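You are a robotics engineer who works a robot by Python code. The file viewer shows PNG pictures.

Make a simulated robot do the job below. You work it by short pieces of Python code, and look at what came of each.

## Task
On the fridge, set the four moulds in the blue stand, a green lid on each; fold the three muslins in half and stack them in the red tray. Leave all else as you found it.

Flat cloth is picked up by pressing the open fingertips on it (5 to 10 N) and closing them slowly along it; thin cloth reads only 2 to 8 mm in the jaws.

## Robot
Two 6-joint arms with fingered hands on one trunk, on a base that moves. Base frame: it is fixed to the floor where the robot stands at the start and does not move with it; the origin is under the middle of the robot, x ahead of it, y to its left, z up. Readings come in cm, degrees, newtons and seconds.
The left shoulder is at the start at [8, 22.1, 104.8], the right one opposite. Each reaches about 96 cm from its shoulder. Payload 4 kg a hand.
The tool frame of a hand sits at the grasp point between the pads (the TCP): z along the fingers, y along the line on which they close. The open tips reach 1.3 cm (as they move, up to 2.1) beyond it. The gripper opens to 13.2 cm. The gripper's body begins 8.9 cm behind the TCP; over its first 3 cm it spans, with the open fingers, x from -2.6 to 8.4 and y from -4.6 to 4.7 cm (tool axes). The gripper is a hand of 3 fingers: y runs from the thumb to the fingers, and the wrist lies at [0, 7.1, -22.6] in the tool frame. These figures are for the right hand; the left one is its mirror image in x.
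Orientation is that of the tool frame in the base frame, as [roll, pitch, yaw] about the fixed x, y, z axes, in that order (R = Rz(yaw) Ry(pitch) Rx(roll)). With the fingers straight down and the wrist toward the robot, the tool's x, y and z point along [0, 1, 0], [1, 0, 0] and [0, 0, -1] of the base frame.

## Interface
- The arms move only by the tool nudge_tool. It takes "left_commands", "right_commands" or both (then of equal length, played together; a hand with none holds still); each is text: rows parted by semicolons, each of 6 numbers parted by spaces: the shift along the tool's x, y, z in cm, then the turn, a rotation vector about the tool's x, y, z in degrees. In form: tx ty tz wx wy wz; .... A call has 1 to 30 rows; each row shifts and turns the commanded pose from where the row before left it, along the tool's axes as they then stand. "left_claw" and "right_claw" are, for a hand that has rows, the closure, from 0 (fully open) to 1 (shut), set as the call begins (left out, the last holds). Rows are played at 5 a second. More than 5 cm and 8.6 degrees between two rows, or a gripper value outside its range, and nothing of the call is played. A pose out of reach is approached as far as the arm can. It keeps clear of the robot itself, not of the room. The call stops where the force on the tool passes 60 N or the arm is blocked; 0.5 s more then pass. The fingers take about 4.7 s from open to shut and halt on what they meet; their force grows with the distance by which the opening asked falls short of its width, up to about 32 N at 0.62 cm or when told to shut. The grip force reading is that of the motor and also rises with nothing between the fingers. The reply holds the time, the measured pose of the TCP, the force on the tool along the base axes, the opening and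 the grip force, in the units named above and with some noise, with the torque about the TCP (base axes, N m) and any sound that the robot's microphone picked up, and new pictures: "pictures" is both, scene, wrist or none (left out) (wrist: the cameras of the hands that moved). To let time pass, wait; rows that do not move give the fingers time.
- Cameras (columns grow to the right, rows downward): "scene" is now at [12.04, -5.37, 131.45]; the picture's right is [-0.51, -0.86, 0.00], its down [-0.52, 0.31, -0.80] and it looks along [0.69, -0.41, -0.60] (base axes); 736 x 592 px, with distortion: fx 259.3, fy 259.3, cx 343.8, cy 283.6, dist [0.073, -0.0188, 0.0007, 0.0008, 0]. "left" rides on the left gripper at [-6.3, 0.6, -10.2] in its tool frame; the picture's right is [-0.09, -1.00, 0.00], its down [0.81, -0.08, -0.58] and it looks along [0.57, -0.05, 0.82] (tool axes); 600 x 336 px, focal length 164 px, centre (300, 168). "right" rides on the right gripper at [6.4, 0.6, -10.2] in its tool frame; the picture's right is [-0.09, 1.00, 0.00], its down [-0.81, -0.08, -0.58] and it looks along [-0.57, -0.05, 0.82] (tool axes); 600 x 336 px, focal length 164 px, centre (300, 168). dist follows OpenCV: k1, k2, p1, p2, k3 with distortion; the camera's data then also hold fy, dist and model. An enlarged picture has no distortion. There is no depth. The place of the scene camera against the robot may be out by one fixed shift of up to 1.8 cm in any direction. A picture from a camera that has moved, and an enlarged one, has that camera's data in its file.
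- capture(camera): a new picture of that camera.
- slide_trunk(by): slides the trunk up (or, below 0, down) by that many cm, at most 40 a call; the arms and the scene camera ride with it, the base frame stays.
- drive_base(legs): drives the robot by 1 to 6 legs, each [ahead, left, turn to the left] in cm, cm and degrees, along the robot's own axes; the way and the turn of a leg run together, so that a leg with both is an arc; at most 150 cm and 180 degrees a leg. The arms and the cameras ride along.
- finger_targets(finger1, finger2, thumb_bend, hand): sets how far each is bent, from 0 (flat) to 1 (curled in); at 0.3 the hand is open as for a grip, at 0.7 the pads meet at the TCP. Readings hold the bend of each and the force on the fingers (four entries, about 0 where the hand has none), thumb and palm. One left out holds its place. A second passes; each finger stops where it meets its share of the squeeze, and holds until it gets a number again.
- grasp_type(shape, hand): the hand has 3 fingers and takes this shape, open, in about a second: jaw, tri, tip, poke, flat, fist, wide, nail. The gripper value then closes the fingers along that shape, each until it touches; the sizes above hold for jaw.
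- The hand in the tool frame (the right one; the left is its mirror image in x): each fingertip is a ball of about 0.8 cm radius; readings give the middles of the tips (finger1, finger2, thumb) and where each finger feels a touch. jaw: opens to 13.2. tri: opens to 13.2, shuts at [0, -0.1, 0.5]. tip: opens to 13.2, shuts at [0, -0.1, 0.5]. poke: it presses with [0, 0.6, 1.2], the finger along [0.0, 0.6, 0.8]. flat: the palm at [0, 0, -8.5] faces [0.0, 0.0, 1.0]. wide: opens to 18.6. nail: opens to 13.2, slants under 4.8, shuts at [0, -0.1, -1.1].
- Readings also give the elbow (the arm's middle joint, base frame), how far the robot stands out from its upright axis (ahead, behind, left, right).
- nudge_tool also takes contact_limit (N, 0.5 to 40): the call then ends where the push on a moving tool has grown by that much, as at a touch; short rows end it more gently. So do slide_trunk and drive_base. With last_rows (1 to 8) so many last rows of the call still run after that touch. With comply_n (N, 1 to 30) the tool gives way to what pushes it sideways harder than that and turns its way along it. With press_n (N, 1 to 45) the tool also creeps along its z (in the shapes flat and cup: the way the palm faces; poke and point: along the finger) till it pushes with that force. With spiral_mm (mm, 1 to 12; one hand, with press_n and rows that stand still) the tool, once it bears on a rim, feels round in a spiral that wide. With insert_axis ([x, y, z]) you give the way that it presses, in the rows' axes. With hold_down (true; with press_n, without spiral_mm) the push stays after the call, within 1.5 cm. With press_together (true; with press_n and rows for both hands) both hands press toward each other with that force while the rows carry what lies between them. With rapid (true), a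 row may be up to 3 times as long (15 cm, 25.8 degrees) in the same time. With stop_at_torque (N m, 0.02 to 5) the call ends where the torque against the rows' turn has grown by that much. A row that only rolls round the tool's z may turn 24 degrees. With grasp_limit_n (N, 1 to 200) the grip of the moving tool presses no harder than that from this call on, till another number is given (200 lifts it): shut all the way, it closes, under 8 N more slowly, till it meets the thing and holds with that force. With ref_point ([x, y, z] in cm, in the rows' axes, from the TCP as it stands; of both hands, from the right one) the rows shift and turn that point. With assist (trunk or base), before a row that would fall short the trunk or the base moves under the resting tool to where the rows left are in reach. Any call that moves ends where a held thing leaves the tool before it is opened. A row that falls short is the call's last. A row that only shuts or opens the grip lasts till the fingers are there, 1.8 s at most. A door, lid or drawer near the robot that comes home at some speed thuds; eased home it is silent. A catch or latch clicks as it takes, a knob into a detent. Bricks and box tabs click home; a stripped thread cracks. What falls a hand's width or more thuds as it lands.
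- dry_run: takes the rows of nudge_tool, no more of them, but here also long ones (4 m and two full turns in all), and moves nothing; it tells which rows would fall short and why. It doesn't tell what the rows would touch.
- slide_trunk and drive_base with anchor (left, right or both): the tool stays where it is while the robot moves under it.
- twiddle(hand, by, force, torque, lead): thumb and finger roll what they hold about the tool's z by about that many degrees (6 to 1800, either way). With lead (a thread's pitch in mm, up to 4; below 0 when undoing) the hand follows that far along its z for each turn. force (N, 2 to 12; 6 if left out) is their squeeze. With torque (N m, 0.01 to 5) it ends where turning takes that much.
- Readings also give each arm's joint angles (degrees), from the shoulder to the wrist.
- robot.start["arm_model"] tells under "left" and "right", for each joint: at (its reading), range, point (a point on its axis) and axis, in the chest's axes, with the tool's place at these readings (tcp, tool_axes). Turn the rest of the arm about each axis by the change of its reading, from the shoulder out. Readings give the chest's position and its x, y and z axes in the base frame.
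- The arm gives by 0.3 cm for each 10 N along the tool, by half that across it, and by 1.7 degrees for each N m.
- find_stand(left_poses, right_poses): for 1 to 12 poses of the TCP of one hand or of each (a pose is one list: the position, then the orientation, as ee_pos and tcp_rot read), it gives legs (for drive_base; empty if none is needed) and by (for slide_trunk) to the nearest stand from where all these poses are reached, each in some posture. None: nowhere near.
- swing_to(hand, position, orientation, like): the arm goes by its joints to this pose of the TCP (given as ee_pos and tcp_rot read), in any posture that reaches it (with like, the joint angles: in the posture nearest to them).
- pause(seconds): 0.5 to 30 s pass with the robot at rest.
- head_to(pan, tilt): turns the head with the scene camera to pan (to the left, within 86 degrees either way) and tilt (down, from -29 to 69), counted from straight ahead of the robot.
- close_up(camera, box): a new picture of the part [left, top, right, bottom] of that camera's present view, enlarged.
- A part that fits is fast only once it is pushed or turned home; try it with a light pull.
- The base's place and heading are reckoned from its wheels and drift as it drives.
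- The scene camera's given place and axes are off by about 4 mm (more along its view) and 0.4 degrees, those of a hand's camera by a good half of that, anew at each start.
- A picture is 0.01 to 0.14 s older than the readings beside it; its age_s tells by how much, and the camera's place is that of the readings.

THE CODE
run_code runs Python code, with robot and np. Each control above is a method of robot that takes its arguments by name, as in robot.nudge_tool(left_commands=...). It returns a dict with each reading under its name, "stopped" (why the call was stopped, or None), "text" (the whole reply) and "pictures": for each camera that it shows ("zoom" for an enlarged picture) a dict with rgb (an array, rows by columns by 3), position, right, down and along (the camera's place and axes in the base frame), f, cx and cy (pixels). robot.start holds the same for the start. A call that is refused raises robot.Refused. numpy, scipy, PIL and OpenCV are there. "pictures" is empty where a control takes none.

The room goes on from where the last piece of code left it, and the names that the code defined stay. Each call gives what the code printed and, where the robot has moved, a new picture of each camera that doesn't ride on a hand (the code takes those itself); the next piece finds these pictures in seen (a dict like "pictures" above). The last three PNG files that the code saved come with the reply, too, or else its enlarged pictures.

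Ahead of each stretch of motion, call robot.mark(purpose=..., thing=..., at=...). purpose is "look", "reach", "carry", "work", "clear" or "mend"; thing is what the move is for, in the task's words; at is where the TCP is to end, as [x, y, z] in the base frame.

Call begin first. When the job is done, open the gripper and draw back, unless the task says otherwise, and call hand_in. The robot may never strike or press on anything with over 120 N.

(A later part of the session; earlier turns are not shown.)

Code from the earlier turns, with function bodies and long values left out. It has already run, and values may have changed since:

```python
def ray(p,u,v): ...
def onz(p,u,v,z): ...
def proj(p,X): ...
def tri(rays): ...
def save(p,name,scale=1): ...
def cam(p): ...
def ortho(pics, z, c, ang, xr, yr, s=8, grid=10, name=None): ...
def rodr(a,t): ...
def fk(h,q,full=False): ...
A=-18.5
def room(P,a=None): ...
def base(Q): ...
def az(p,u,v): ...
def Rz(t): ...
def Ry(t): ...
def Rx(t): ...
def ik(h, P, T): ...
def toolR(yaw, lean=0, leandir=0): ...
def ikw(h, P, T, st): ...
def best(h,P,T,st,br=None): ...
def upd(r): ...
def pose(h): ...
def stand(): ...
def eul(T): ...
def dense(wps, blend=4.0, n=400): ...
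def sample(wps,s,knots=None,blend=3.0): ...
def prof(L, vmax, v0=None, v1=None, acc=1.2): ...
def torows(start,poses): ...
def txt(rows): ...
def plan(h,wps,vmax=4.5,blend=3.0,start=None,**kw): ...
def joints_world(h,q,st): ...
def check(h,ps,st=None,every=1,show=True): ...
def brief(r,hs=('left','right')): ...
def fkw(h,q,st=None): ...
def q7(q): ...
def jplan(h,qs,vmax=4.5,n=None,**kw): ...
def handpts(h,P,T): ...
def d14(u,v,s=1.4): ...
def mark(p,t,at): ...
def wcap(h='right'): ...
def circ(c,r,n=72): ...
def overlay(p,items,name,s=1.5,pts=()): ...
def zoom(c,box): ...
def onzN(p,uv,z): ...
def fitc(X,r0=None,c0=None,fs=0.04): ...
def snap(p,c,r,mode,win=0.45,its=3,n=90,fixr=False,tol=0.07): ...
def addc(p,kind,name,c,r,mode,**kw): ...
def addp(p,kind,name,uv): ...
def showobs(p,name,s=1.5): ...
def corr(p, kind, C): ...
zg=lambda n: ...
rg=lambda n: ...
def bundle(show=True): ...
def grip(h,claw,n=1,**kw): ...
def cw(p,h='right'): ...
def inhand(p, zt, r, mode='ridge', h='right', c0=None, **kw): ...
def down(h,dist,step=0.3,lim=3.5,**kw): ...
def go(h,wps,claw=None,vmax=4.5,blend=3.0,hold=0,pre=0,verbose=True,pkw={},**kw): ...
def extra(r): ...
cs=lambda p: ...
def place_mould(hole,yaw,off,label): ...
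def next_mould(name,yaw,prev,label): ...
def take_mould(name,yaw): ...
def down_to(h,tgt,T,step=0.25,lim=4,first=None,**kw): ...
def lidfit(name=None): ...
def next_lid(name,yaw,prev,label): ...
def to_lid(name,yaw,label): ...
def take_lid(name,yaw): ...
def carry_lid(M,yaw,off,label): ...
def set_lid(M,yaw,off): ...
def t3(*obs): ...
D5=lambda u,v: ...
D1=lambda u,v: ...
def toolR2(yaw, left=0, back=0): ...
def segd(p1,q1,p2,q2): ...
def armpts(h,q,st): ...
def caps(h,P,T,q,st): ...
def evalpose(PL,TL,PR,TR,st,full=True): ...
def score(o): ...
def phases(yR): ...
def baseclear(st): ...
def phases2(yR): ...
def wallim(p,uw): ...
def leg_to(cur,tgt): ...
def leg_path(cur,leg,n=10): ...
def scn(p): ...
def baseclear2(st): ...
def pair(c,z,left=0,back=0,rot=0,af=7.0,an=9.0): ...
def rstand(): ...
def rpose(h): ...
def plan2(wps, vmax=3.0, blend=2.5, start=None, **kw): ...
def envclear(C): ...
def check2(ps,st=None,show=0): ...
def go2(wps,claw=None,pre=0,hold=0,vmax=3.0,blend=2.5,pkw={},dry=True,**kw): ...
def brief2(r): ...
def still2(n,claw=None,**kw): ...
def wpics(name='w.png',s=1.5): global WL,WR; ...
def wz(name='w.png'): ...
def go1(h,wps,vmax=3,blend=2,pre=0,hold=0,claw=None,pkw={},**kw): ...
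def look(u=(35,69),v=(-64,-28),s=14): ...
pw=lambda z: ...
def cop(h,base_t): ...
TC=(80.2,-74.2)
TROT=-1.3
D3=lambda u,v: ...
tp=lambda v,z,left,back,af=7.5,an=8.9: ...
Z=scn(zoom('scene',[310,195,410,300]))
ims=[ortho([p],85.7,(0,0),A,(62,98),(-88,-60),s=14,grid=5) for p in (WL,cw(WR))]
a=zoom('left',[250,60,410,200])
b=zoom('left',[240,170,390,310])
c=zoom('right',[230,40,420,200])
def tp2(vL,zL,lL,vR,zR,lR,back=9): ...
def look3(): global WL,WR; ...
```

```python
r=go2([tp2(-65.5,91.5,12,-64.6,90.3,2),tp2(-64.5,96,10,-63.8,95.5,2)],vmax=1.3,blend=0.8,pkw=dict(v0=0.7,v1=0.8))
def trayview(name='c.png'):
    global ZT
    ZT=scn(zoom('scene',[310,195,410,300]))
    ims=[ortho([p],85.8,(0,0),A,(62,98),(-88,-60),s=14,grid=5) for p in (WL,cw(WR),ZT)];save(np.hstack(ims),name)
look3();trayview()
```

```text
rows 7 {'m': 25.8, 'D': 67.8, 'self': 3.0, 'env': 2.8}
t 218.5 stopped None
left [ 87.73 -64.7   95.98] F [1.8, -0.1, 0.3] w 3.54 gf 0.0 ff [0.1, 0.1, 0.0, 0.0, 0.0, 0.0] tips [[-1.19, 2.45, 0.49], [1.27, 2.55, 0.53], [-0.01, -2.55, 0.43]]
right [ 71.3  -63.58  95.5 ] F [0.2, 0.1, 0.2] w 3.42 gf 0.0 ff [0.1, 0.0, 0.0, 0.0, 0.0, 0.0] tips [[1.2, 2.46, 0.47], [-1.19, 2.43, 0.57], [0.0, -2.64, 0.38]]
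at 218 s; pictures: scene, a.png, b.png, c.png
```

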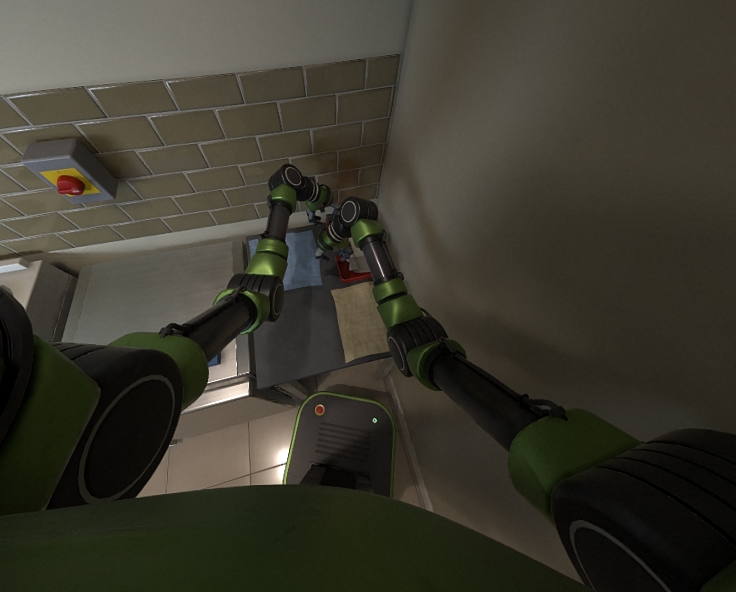

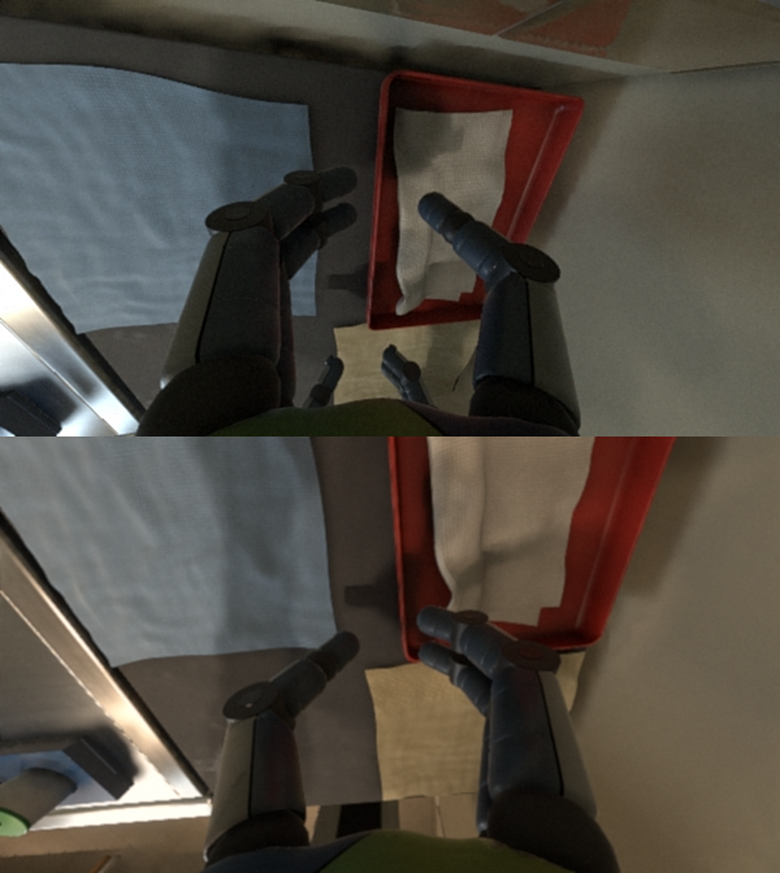

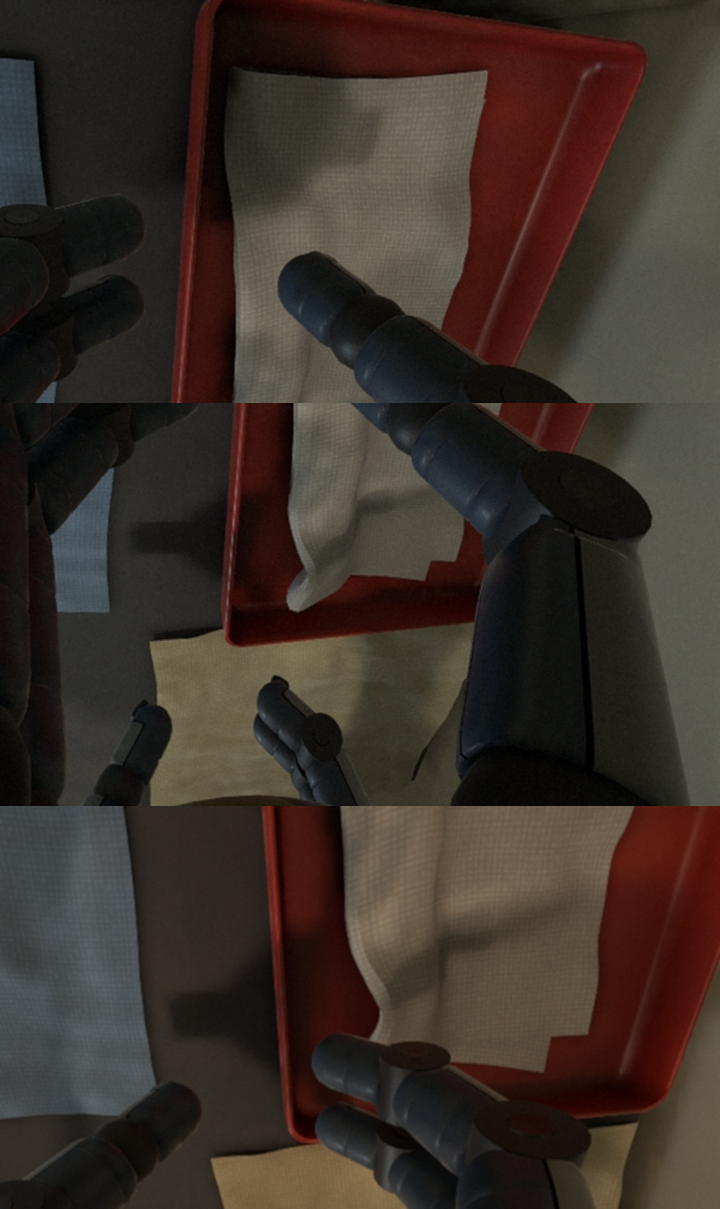

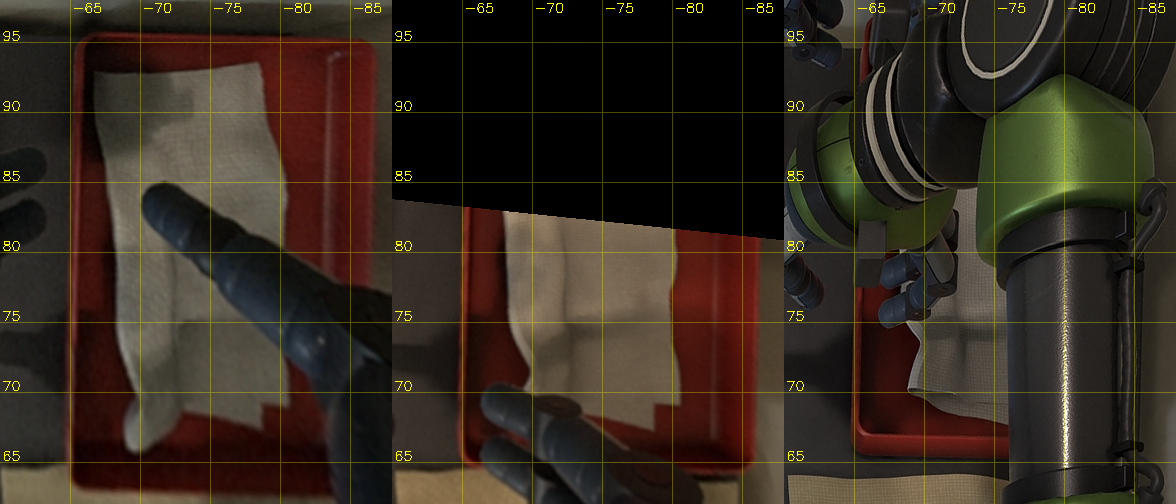

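```python
T=Rz(TROT)@toolR2(-90,2,2)
mark('work','white muslin: smooth the tip of the fold',base([69.8,-70.6,87.2]))
r=go1('right',[((70.0,-73.3,91.5),T),((69.9,-73.0,89.3),T),((69.8,-70.5,87.3),T)],vmax=1.8,blend=0.8,pkw=dict(v0=1.0,v1=0.4,acc=0.4),contact_limit=6)
look3()
```

```text
t 225.4 stopped None
left [ 87.72 -64.71  95.98] F [1.9, -0.5, 0.1] w 3.54 gf 0.0 ff [0.0, 0.0, 0.1, 0.1, 0.0, 0.0] tips [[-1.19, 2.45, 0.49], [1.27, 2.55, 0.53], [-0.01, -2.55, 0.43]]
right [ 69.82 -70.47  87.29] F [0.0, 0.0, 0.3] w 3.42 gf 0.2 ff [0.0, 0.0, 0.1, 0.0, 0.0, 0.1] tips [[1.2, 2.46, 0.47], [-1.19, 2.43, 0.57], [0.0, -2.64, 0.38]]
at 225 s; pictures: scene, a.png, b.png
```

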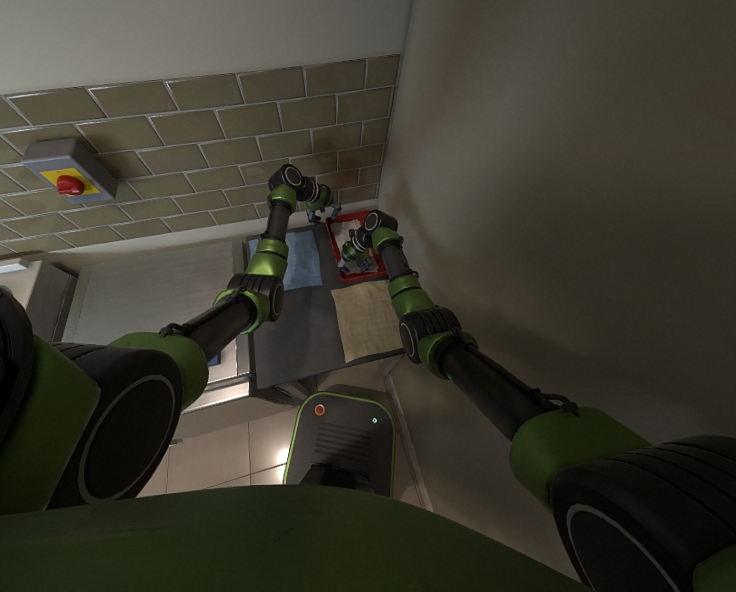

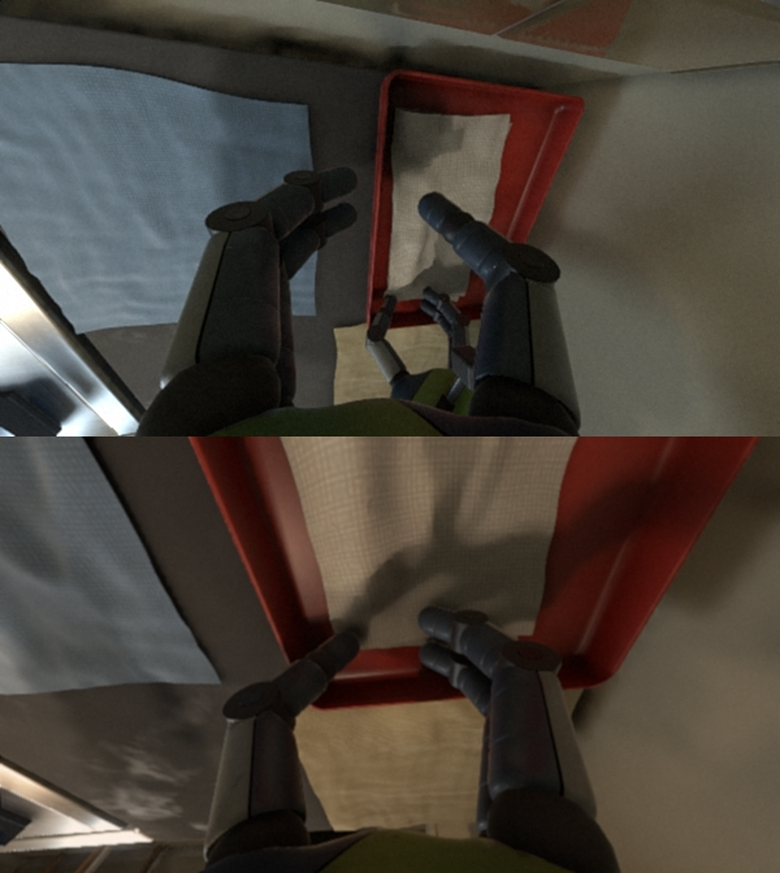

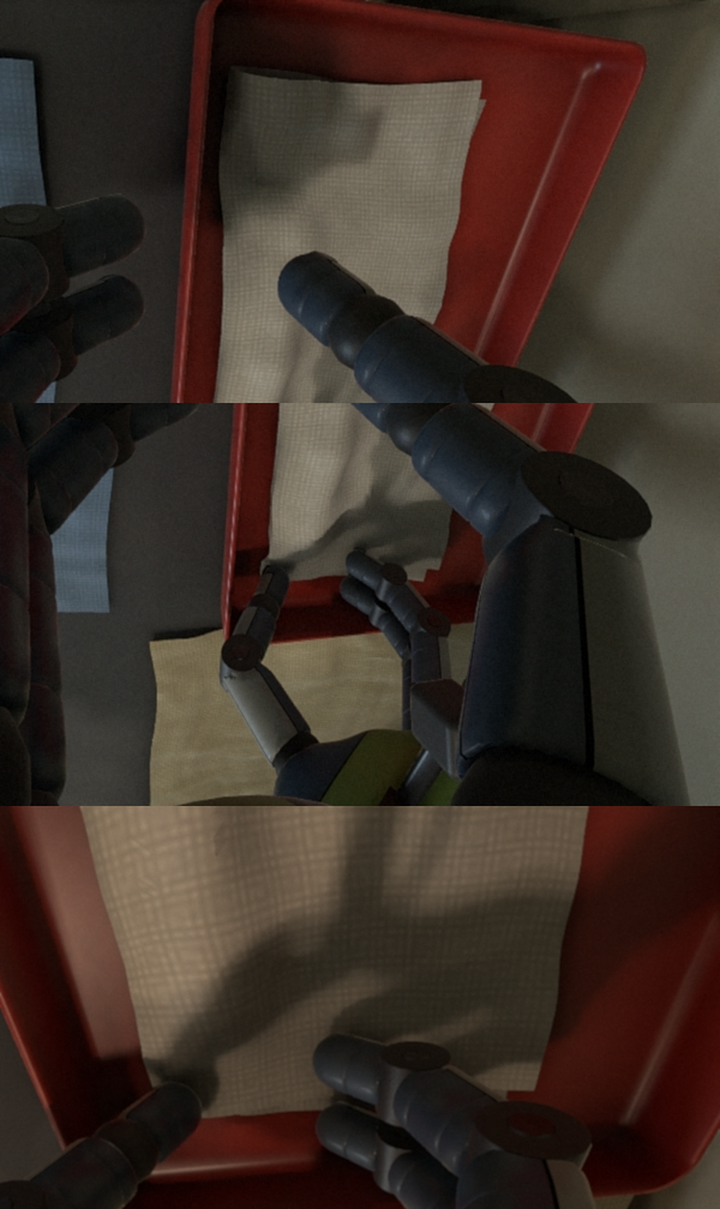

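```python
PL,TL=rpose('left');PR,TR=rpose('right')
mark('clear','white muslin',base(PR+[0,0,5]))
r=go1('right',[(PR+[0,0,5.5],TR)],vmax=2.5)
wpics('w.png');trayview('c.png')
cY=(51.2,-72.1);rotY=-3
def pinchpose(c,z,rot,af,an,back=0):
    p=pair(c,z,rot=rot,af=af,an=an,back=back);return p[0],p[1]@Rx(-0.5),p[2],p[3]@Rx(-0.8)
py=lambda z,back=0:pinchpose(cY,z,rotY,8.0,8.3,back)
mark('reach','yellow muslin',base(py(86.5)[0]))
r=go2([py(93.5,4),py(90)],claw=0.47,vmax=4)
wpics('a.png',1.4);ims=[ortho([p],85.1,(0,0),A,(35,69),(-90,-54),s=14,grid=5) for p in (WL,cw(WR))];save(np.hstack(ims),'b.png')
```

```text
t 226.6 stopped None
left [ 87.72 -64.72  95.97] F [1.9, -0.3, 0.3] w 3.54 gf 0.1 ff [0.0, 0.1, 0.0, 0.0, 0.0, 0.0] tips [[-1.19, 2.45, 0.49], [1.27, 2.55, 0.53], [-0.01, -2.55, 0.43]]
right [ 69.82 -70.51  92.77] F [0.1, 0.6, -0.2] w 3.42 gf 0.0 ff [0.0, 0.0, 0.1, 0.0, 0.1, 0.0] tips [[1.2, 2.46, 0.47], [-1.19, 2.43, 0.57], [0.0, -2.64, 0.38]]
rows 11 {'m': 9.1, 'D': 64.1, 'self': 3.1, 'env': 3.9}
t 229.9 stopped None
left [ 59.17 -72.43  90.02] F [1.4, 0.1, 0.1] w 6.9 gf 0.1 ff [0.0, 0.1, 0.0, 0.0, 0.1, 0.0] tips [[-1.23, 4.29, 0.55], [1.23, 4.3, 0.46], [-0.03, -4.38, 0.43]]
right [ 42.85 -71.68  90.14] F [0.2, 0.5, 0.6] w 6.98 gf 0.1 ff [0.0, 0.0, 0.0, 0.0, 0.0, 0.0] tips [[1.28, 4.34, 0.47], [-1.18, 4.3, 0.5], [0.01, -4.41, 0.44]]
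at 230 s; pictures: scene, c.png, a.png, b.png
```

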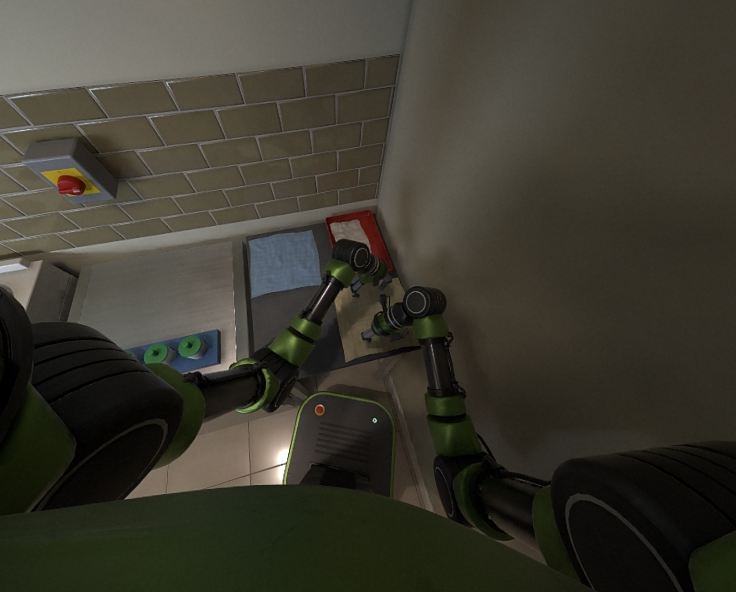

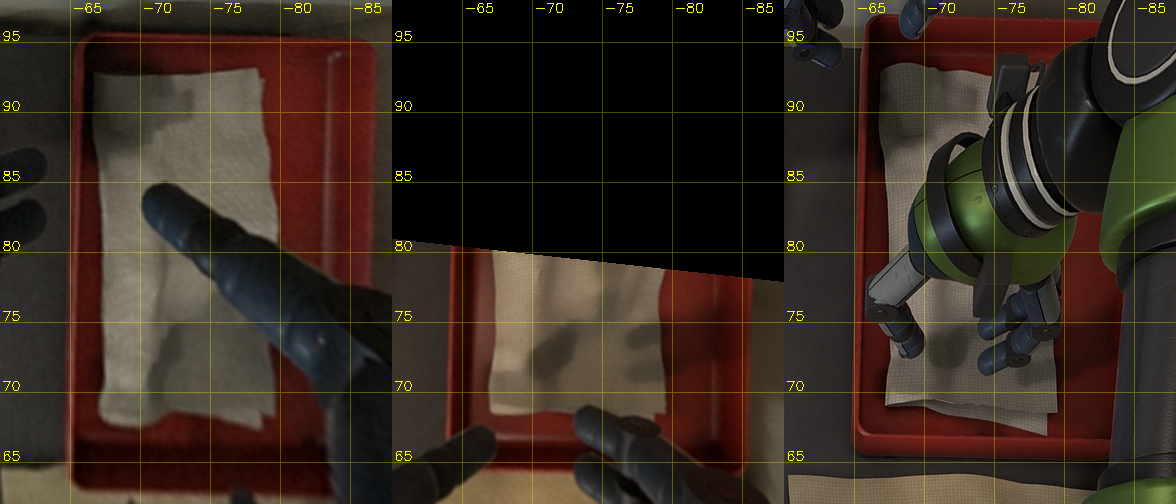

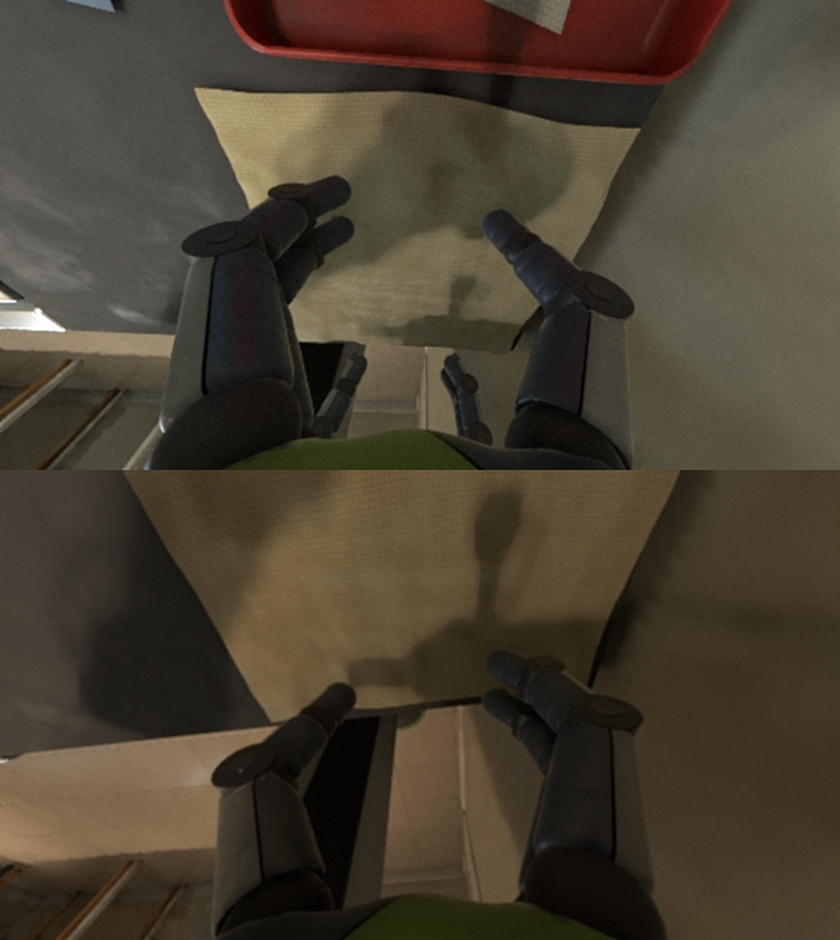

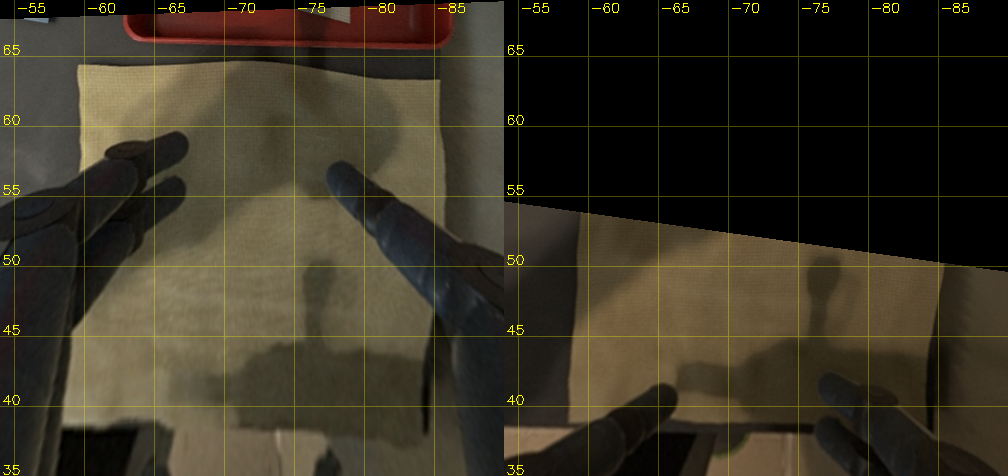

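```python
py=lambda z,back=0:pinchpose((51.2,-71.97),z,-2.6,8.0,8.3,back)
r=go2([py(86.8)],vmax=2)
bl,br=np.array(r['left_wrist_torque']),np.array(r['right_wrist_torque'])
mark('work','yellow muslin: pinch on the midline',base(py(86.5)[0]))
r=still2(5,press_n=9);print(cop('left',bl),cop('right',br))
```

```text
rows 3 {'m': 11.5, 'D': 56.4, 'self': 3.4, 'env': 4.4}
t 231.0 stopped None
left [ 59.18 -72.31  86.8 ] F [1.2, 0.4, 0.3] w 6.9 gf 0.1 ff [0.0, 0.0, 0.0, 0.1, 0.1, 0.0] tips [[-1.23, 4.29, 0.55], [1.23, 4.3, 0.46], [-0.03, -4.38, 0.43]]
right [ 42.85 -71.59  86.75] F [-0.1, 0.5, 0.5] w 6.98 gf 0.0 ff [0.1, 0.0, 0.1, 0.0, 0.1, 0.1] tips [[1.28, 4.34, 0.47], [-1.18, 4.3, 0.5], [0.01, -4.41, 0.44]]
t 232.3 stopped None
left [ 59.17 -72.36  86.42] F [0.4, 1.0, 8.8] w 6.88 gf 0.1 ff [0.1, 0.0, 0.1, 0.0, 0.0, 0.1] tips [[-1.23, 4.29, 0.55], [1.23, 4.3, 0.46], [-0.03, -4.38, 0.43]]
right [ 42.87 -71.52  86.46] F [-2.6, 1.3, 10.5] w 6.96 gf 0.0 ff [0.0, 0.0, 0.0, 0.0, 5.2, 0.0] tips [[1.28, 4.34, 0.47], [-1.18, 4.3, 0.5], [0.01, -4.41, 0.44]]
EXTRA {'right_mean force': [-0.56, 0.45, 6.98], 'right_touch': [None, None, [0.26, -4.79, 1.37]]}
[-0.3 -0.4] [-0.3 -0.5]
at 232 s; pictures: scene
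```

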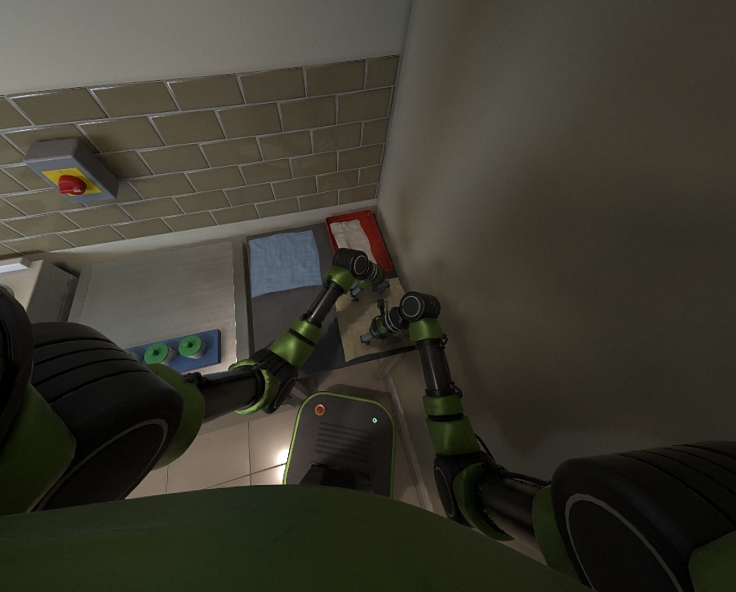

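```python
r=still2(8,claw=1.0,press_n=9)
look((35,69),(-90,-54))
```

```text
t 236.7 stopped None
left [ 59.18 -72.31  86.17] F [-0.9, 2.7, 8.3] w 1.28 gf 31.8 ff [0.0, 0.0, 0.1, 0.0, 0.1, 0.1] tips [[-1.28, 0.86, 0.31], [1.15, 0.7, 0.17], [0.08, -0.43, -0.17]]
right [ 42.88 -71.52  86.19] F [-0.7, -0.4, 9.7] w 1.36 gf 31.7 ff [0.0, 0.0, 0.1, 0.1, 0.0, 0.0] tips [[1.19, 0.91, 0.15], [-1.22, 0.77, 0.21], [0.01, -0.33, -0.27]]
EXTRA {'right_mean force': [-0.35, -0.27, 10.26]}
at 237 s; pictures: scene, a.png, b.png
```

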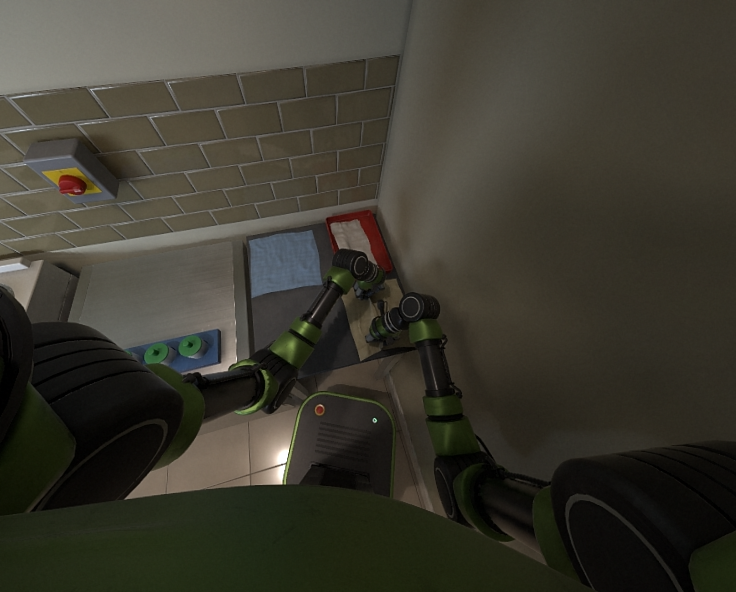

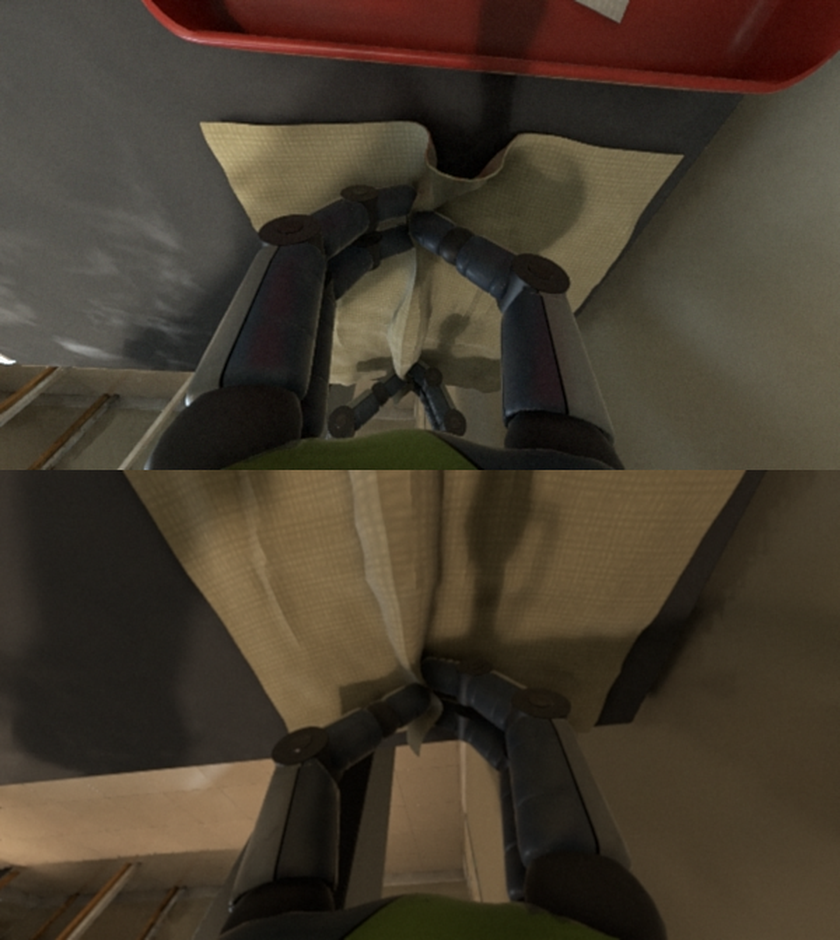

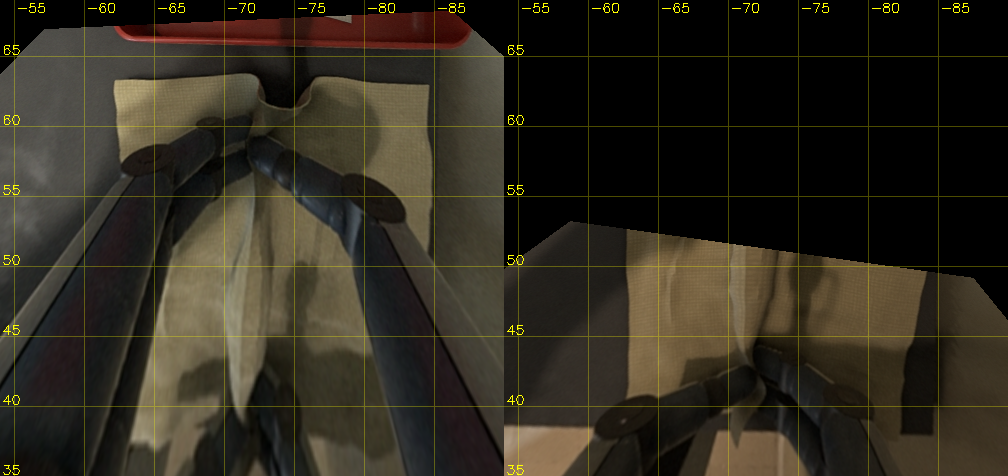

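```python
mark('work','yellow muslin: lift by the midline so that it folds in half',base([64,-73,101]))
r=go2([pair((51.4,-72),91,rot=-2.6,af=8.0,an=8.3,back=2),pair((52.5,-72.3),96,rot=-2.4,af=8.1,an=8.4,back=8,left=2),pair((57,-73.5),101.3,rot=-2,af=8.1,an=8.5,back=15,left=6)],vmax=1.8,pkw=dict(v0=0.6,acc=0.4))
print(r['left_grip_width'],r['right_grip_width'])
wpics('c.png',1.2)
if min(r['left_grip_width'],r['right_grip_width'])>0.4 and not r['stopped']:
    tp=lambda v,z,left,back,af=7.9,an=8.6:pair((TC[0],v),z,left=left,back=back,rot=TROT,af=af,an=an)
    mark('carry','yellow muslin, folded, onto the stack in the red tray',base(tp(-70,89.5,14,9)[0]))
    r=go2([pair((72,-78),101.3,rot=-1.5,af=8,an=8.5,back=13,left=18),tp(-80.3,100.3,26,11)],vmax=3.0,pkw=dict(v0=0.8,v1=0.5,acc=0.6),hold=2)
    Z=scn(zoom('scene',[310,195,410,300]));save(Z,'b.png',1.3)
    a=zoom('left',[220,50,370,180]);b=zoom('left',[210,180,340,310]);c=zoom('right',[200,60,360,200]);save(np.vstack([a['rgb'],b['rgb'],c['rgb']]),'a.png',1.2)
```

```text
rows 12 {'m': 5.6, 'D': 56.5, 'self': 2.5, 'env': 4.2}
t 239.6 stopped None
left [ 65.14 -73.79 100.94] F [-2.0, 1.1, 0.7] w 0.83 gf 32.3 ff [0.0, 0.2, 0.0, 0.0, 0.0, 0.1] tips [[-1.27, 0.67, 0.46], [1.22, 0.8, 0.28], [-0.06, -0.29, -0.2]]
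right [ 48.61 -73.31 101.05] F [3.1, -0.6, -0.9] w 0.62 gf 32.1 ff [0.0, 0.0, 0.1, 0.0, 0.0, 0.0] tips [[1.16, 0.68, 0.36], [-1.22, 0.65, 0.35], [-0.02, -0.26, -0.07]]
0.83 0.62
rows 12 {'m': 4.8, 'D': 68.6, 'self': 2.5, 'env': 2.7}
t 242.8 stopped None
left [ 88.22 -80.4  100.32] F [-1.4, 0.6, 1.1] w 0.8 gf 31.6 ff [0.0, 0.1, 0.0, 0.0, 0.0, 0.0] tips [[-1.27, 0.67, 0.46], [1.22, 0.8, 0.28], [-0.06, -0.29, -0.2]]
right [ 71.66 -80.09 100.51] F [2.7, -0.4, -2.1] w 0.61 gf 32.0 ff [0.0, 0.0, 0.1, 0.0, 0.1, 0.0] tips [[1.16, 0.68, 0.36], [-1.22, 0.65, 0.35], [-0.02, -0.26, -0.07]]
EXTRA {'right_mean force': [3.12, -0.37, -2.2]}
at 243 s; pictures: scene, c.png, b.png, a.png
```

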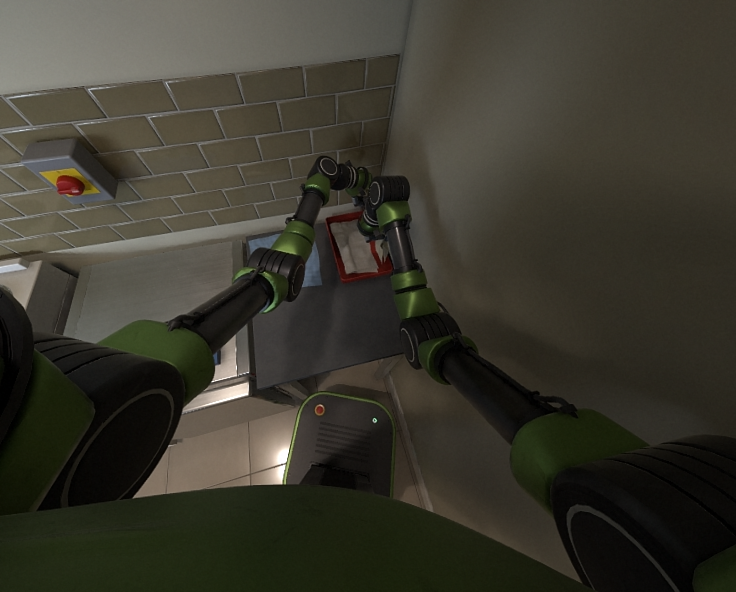

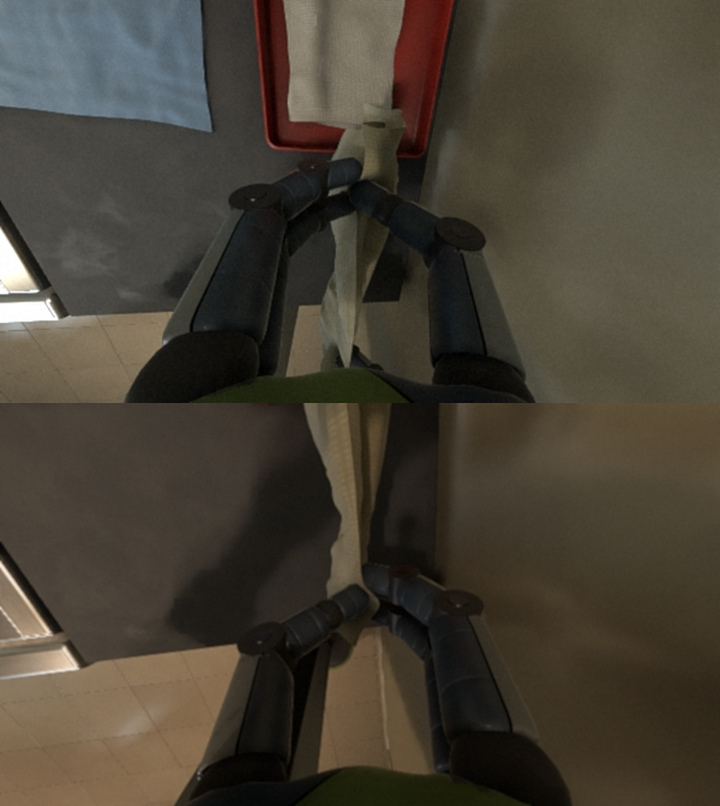

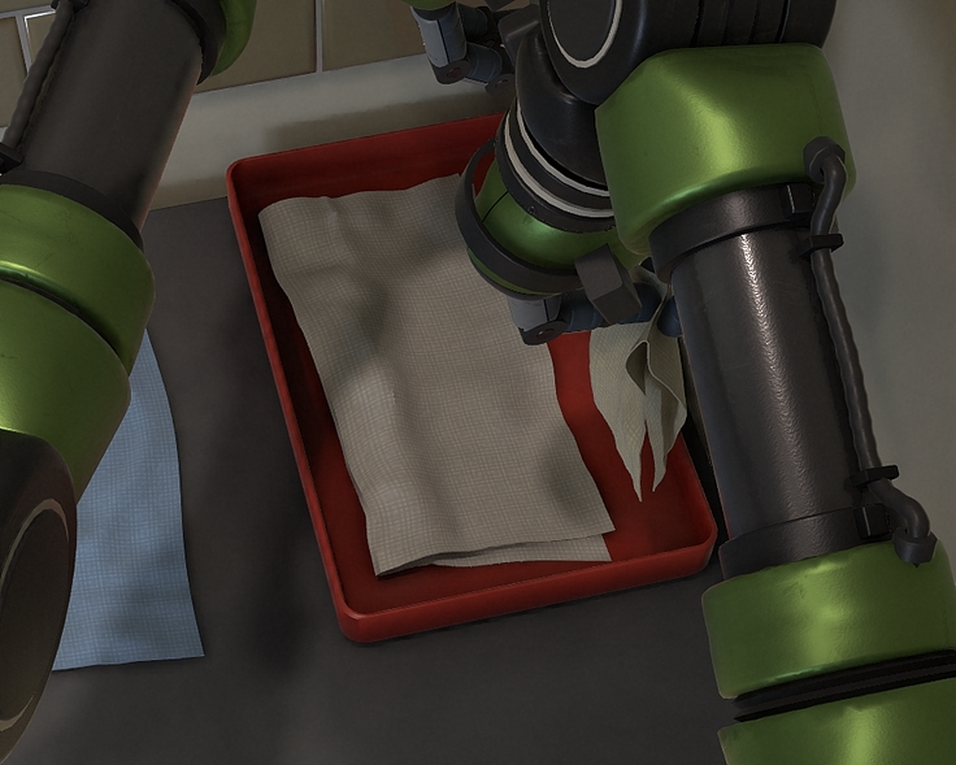

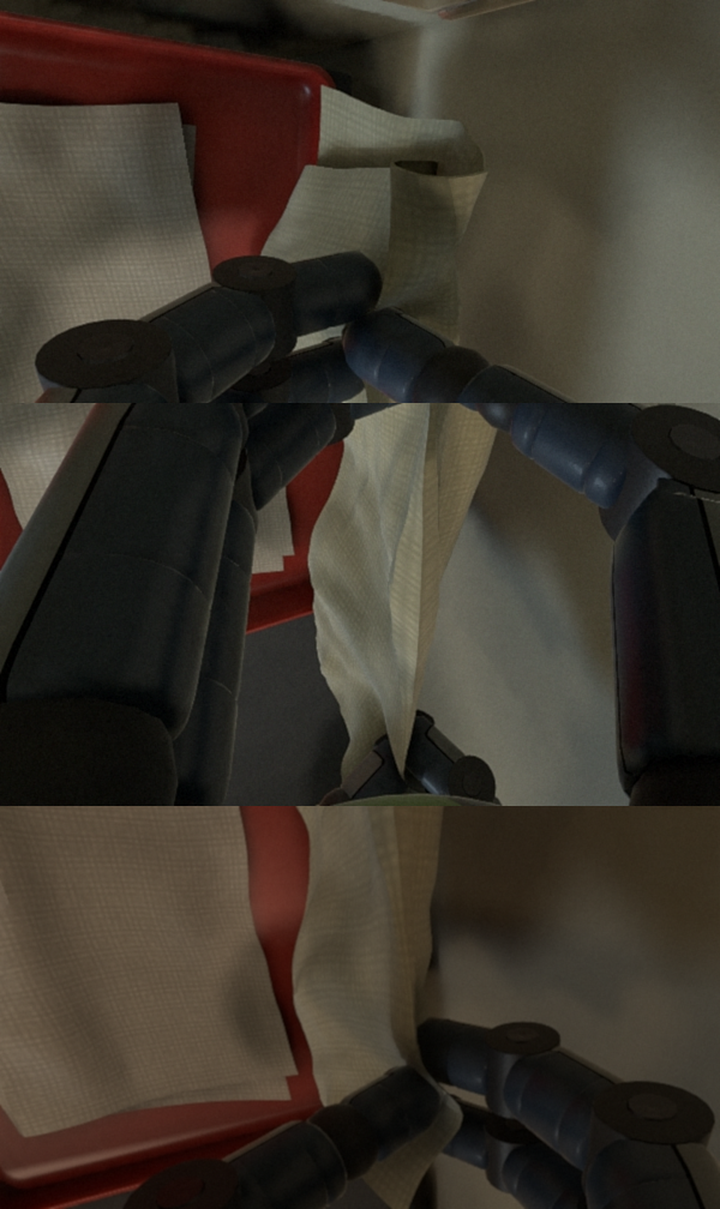

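```python
import inspect
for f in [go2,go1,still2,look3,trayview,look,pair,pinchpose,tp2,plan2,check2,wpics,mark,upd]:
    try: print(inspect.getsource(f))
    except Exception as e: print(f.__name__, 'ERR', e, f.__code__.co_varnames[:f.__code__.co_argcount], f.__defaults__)
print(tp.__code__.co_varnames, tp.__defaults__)
print(rpose('left')[0], rpose('right')[0])
look3()
```

```text
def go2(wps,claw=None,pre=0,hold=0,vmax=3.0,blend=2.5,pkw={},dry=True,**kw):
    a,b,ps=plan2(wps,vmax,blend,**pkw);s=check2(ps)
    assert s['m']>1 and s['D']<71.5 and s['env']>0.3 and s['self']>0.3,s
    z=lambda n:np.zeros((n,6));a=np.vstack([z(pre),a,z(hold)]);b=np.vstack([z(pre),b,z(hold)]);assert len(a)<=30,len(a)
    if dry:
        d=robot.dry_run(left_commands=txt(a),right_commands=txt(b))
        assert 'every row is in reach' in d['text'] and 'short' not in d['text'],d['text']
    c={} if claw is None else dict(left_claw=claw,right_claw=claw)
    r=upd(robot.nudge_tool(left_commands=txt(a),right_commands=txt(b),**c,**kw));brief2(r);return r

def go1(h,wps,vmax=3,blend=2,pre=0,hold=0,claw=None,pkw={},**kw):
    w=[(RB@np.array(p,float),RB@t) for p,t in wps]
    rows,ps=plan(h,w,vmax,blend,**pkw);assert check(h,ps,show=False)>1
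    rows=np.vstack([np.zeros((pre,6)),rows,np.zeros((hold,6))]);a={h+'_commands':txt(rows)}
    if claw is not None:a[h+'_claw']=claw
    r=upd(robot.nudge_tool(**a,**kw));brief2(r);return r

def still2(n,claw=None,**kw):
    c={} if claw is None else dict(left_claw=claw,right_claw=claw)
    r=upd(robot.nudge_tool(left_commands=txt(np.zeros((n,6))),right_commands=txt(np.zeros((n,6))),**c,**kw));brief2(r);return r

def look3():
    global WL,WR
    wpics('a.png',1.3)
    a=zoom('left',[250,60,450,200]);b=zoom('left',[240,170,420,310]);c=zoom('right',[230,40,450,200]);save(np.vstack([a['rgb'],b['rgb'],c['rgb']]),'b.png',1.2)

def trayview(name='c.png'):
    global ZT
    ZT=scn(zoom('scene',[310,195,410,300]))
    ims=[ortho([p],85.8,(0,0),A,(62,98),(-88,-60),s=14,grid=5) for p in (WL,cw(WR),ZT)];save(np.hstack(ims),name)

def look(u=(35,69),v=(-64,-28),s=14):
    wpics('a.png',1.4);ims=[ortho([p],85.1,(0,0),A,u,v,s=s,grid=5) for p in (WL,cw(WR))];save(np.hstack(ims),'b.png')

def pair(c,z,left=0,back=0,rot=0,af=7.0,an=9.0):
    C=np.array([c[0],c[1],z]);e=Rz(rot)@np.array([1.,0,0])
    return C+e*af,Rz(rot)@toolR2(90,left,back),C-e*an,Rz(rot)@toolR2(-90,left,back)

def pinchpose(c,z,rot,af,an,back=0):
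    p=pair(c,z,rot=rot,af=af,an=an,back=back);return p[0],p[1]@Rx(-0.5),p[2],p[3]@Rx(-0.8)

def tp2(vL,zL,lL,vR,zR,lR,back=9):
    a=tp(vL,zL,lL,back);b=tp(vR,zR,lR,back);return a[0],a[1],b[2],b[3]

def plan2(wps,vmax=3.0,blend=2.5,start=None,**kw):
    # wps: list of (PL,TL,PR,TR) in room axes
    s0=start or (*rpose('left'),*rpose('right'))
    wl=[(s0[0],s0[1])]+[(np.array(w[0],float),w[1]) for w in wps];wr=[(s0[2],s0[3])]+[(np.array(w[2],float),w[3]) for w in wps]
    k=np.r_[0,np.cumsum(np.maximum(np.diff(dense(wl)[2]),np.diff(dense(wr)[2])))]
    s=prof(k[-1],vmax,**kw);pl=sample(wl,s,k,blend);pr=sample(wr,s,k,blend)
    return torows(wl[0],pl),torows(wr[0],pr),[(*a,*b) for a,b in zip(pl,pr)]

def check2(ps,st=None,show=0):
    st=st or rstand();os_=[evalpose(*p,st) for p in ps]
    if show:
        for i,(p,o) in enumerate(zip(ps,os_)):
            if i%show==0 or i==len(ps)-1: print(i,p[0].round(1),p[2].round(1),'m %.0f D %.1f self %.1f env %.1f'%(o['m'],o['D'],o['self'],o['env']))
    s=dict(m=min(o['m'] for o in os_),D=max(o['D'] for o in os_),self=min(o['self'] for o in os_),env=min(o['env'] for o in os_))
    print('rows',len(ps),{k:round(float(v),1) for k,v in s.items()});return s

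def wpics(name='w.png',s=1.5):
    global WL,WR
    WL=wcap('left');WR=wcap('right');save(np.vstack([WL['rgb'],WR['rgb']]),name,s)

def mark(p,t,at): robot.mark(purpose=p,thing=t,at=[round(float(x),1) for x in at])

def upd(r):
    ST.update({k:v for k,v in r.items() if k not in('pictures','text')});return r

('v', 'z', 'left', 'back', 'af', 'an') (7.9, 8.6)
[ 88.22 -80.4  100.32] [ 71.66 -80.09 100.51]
at 243 s; pictures: a.png, b.png
```

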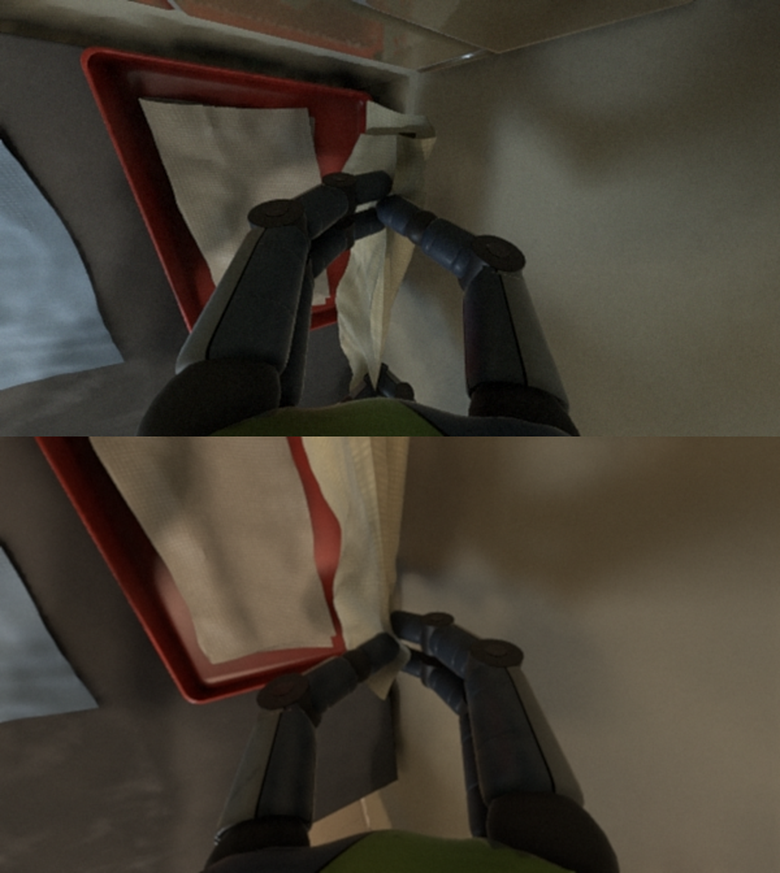

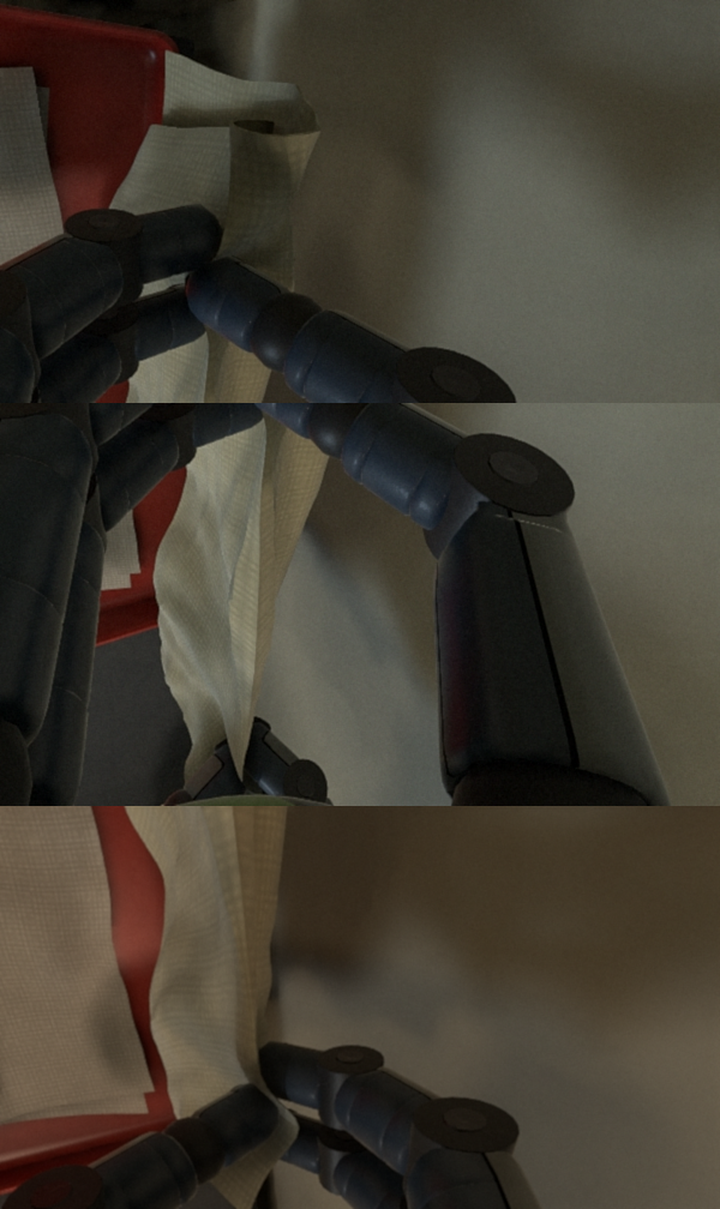

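```python
for px in [(295.8,74.4),(291.7,94.7),(333,84),(338,96)]:
    print(px,[room(onz(WL,px[0],px[1],z)).round(1) if True else 0 for z in (87,88,89,90,91,92,96,98)])
ZT=scn(zoom('scene',[310,170,440,300]));save(ZT['rgb'],'c.png',1.4)
```

```text
(295.8, 74.4) [array([ 94.8, -85.9,  87. ]), array([ 94.7, -85.4,  88. ]), array([ 94.6, -85. ,  89. ]), array([ 94.5, -84.5,  90. ]), array([ 94.4, -84. ,  91. ]), array([ 94.3, -83.6,  92. ]), array([ 93.9, -81.7,  96. ]), array([ 93.7, -80.8,  98. ])]
(291.7, 94.7) [array([ 92.2, -85.4,  87. ]), array([ 92.3, -85. ,  88. ]), array([ 92.3, -84.5,  89. ]), array([ 92.3, -84.1,  90. ]), array([ 92.3, -83.6,  91. ]), array([ 92.3, -83.2,  92. ]), array([ 92.4, -81.4,  96. ]), array([ 92.4, -80.5,  98. ])]
(333, 84) [array([ 94.2, -92.3,  87. ]), array([ 94.1, -91.6,  88. ]), array([ 94.1, -90.8,  89. ]), array([ 94. , -90.1,  90. ]), array([ 93.9, -89.3,  91. ]), array([ 93.8, -88.6,  92. ]), array([ 93.6, -85.6,  96. ]), array([ 93.4, -84.1,  98. ])]
(338, 96) [array([ 92.6, -93.6,  87. ]), array([ 92.6, -92.8,  88. ]), array([ 92.6, -92. ,  89. ]), array([ 92.6, -91.2,  90. ]), array([ 92.6, -90.4,  91. ]), array([ 92.6, -89.6,  92. ]), array([ 92.6, -86.4,  96. ]), array([ 92.6, -84.8,  98. ])]
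at 243 s; pictures: c.png
```

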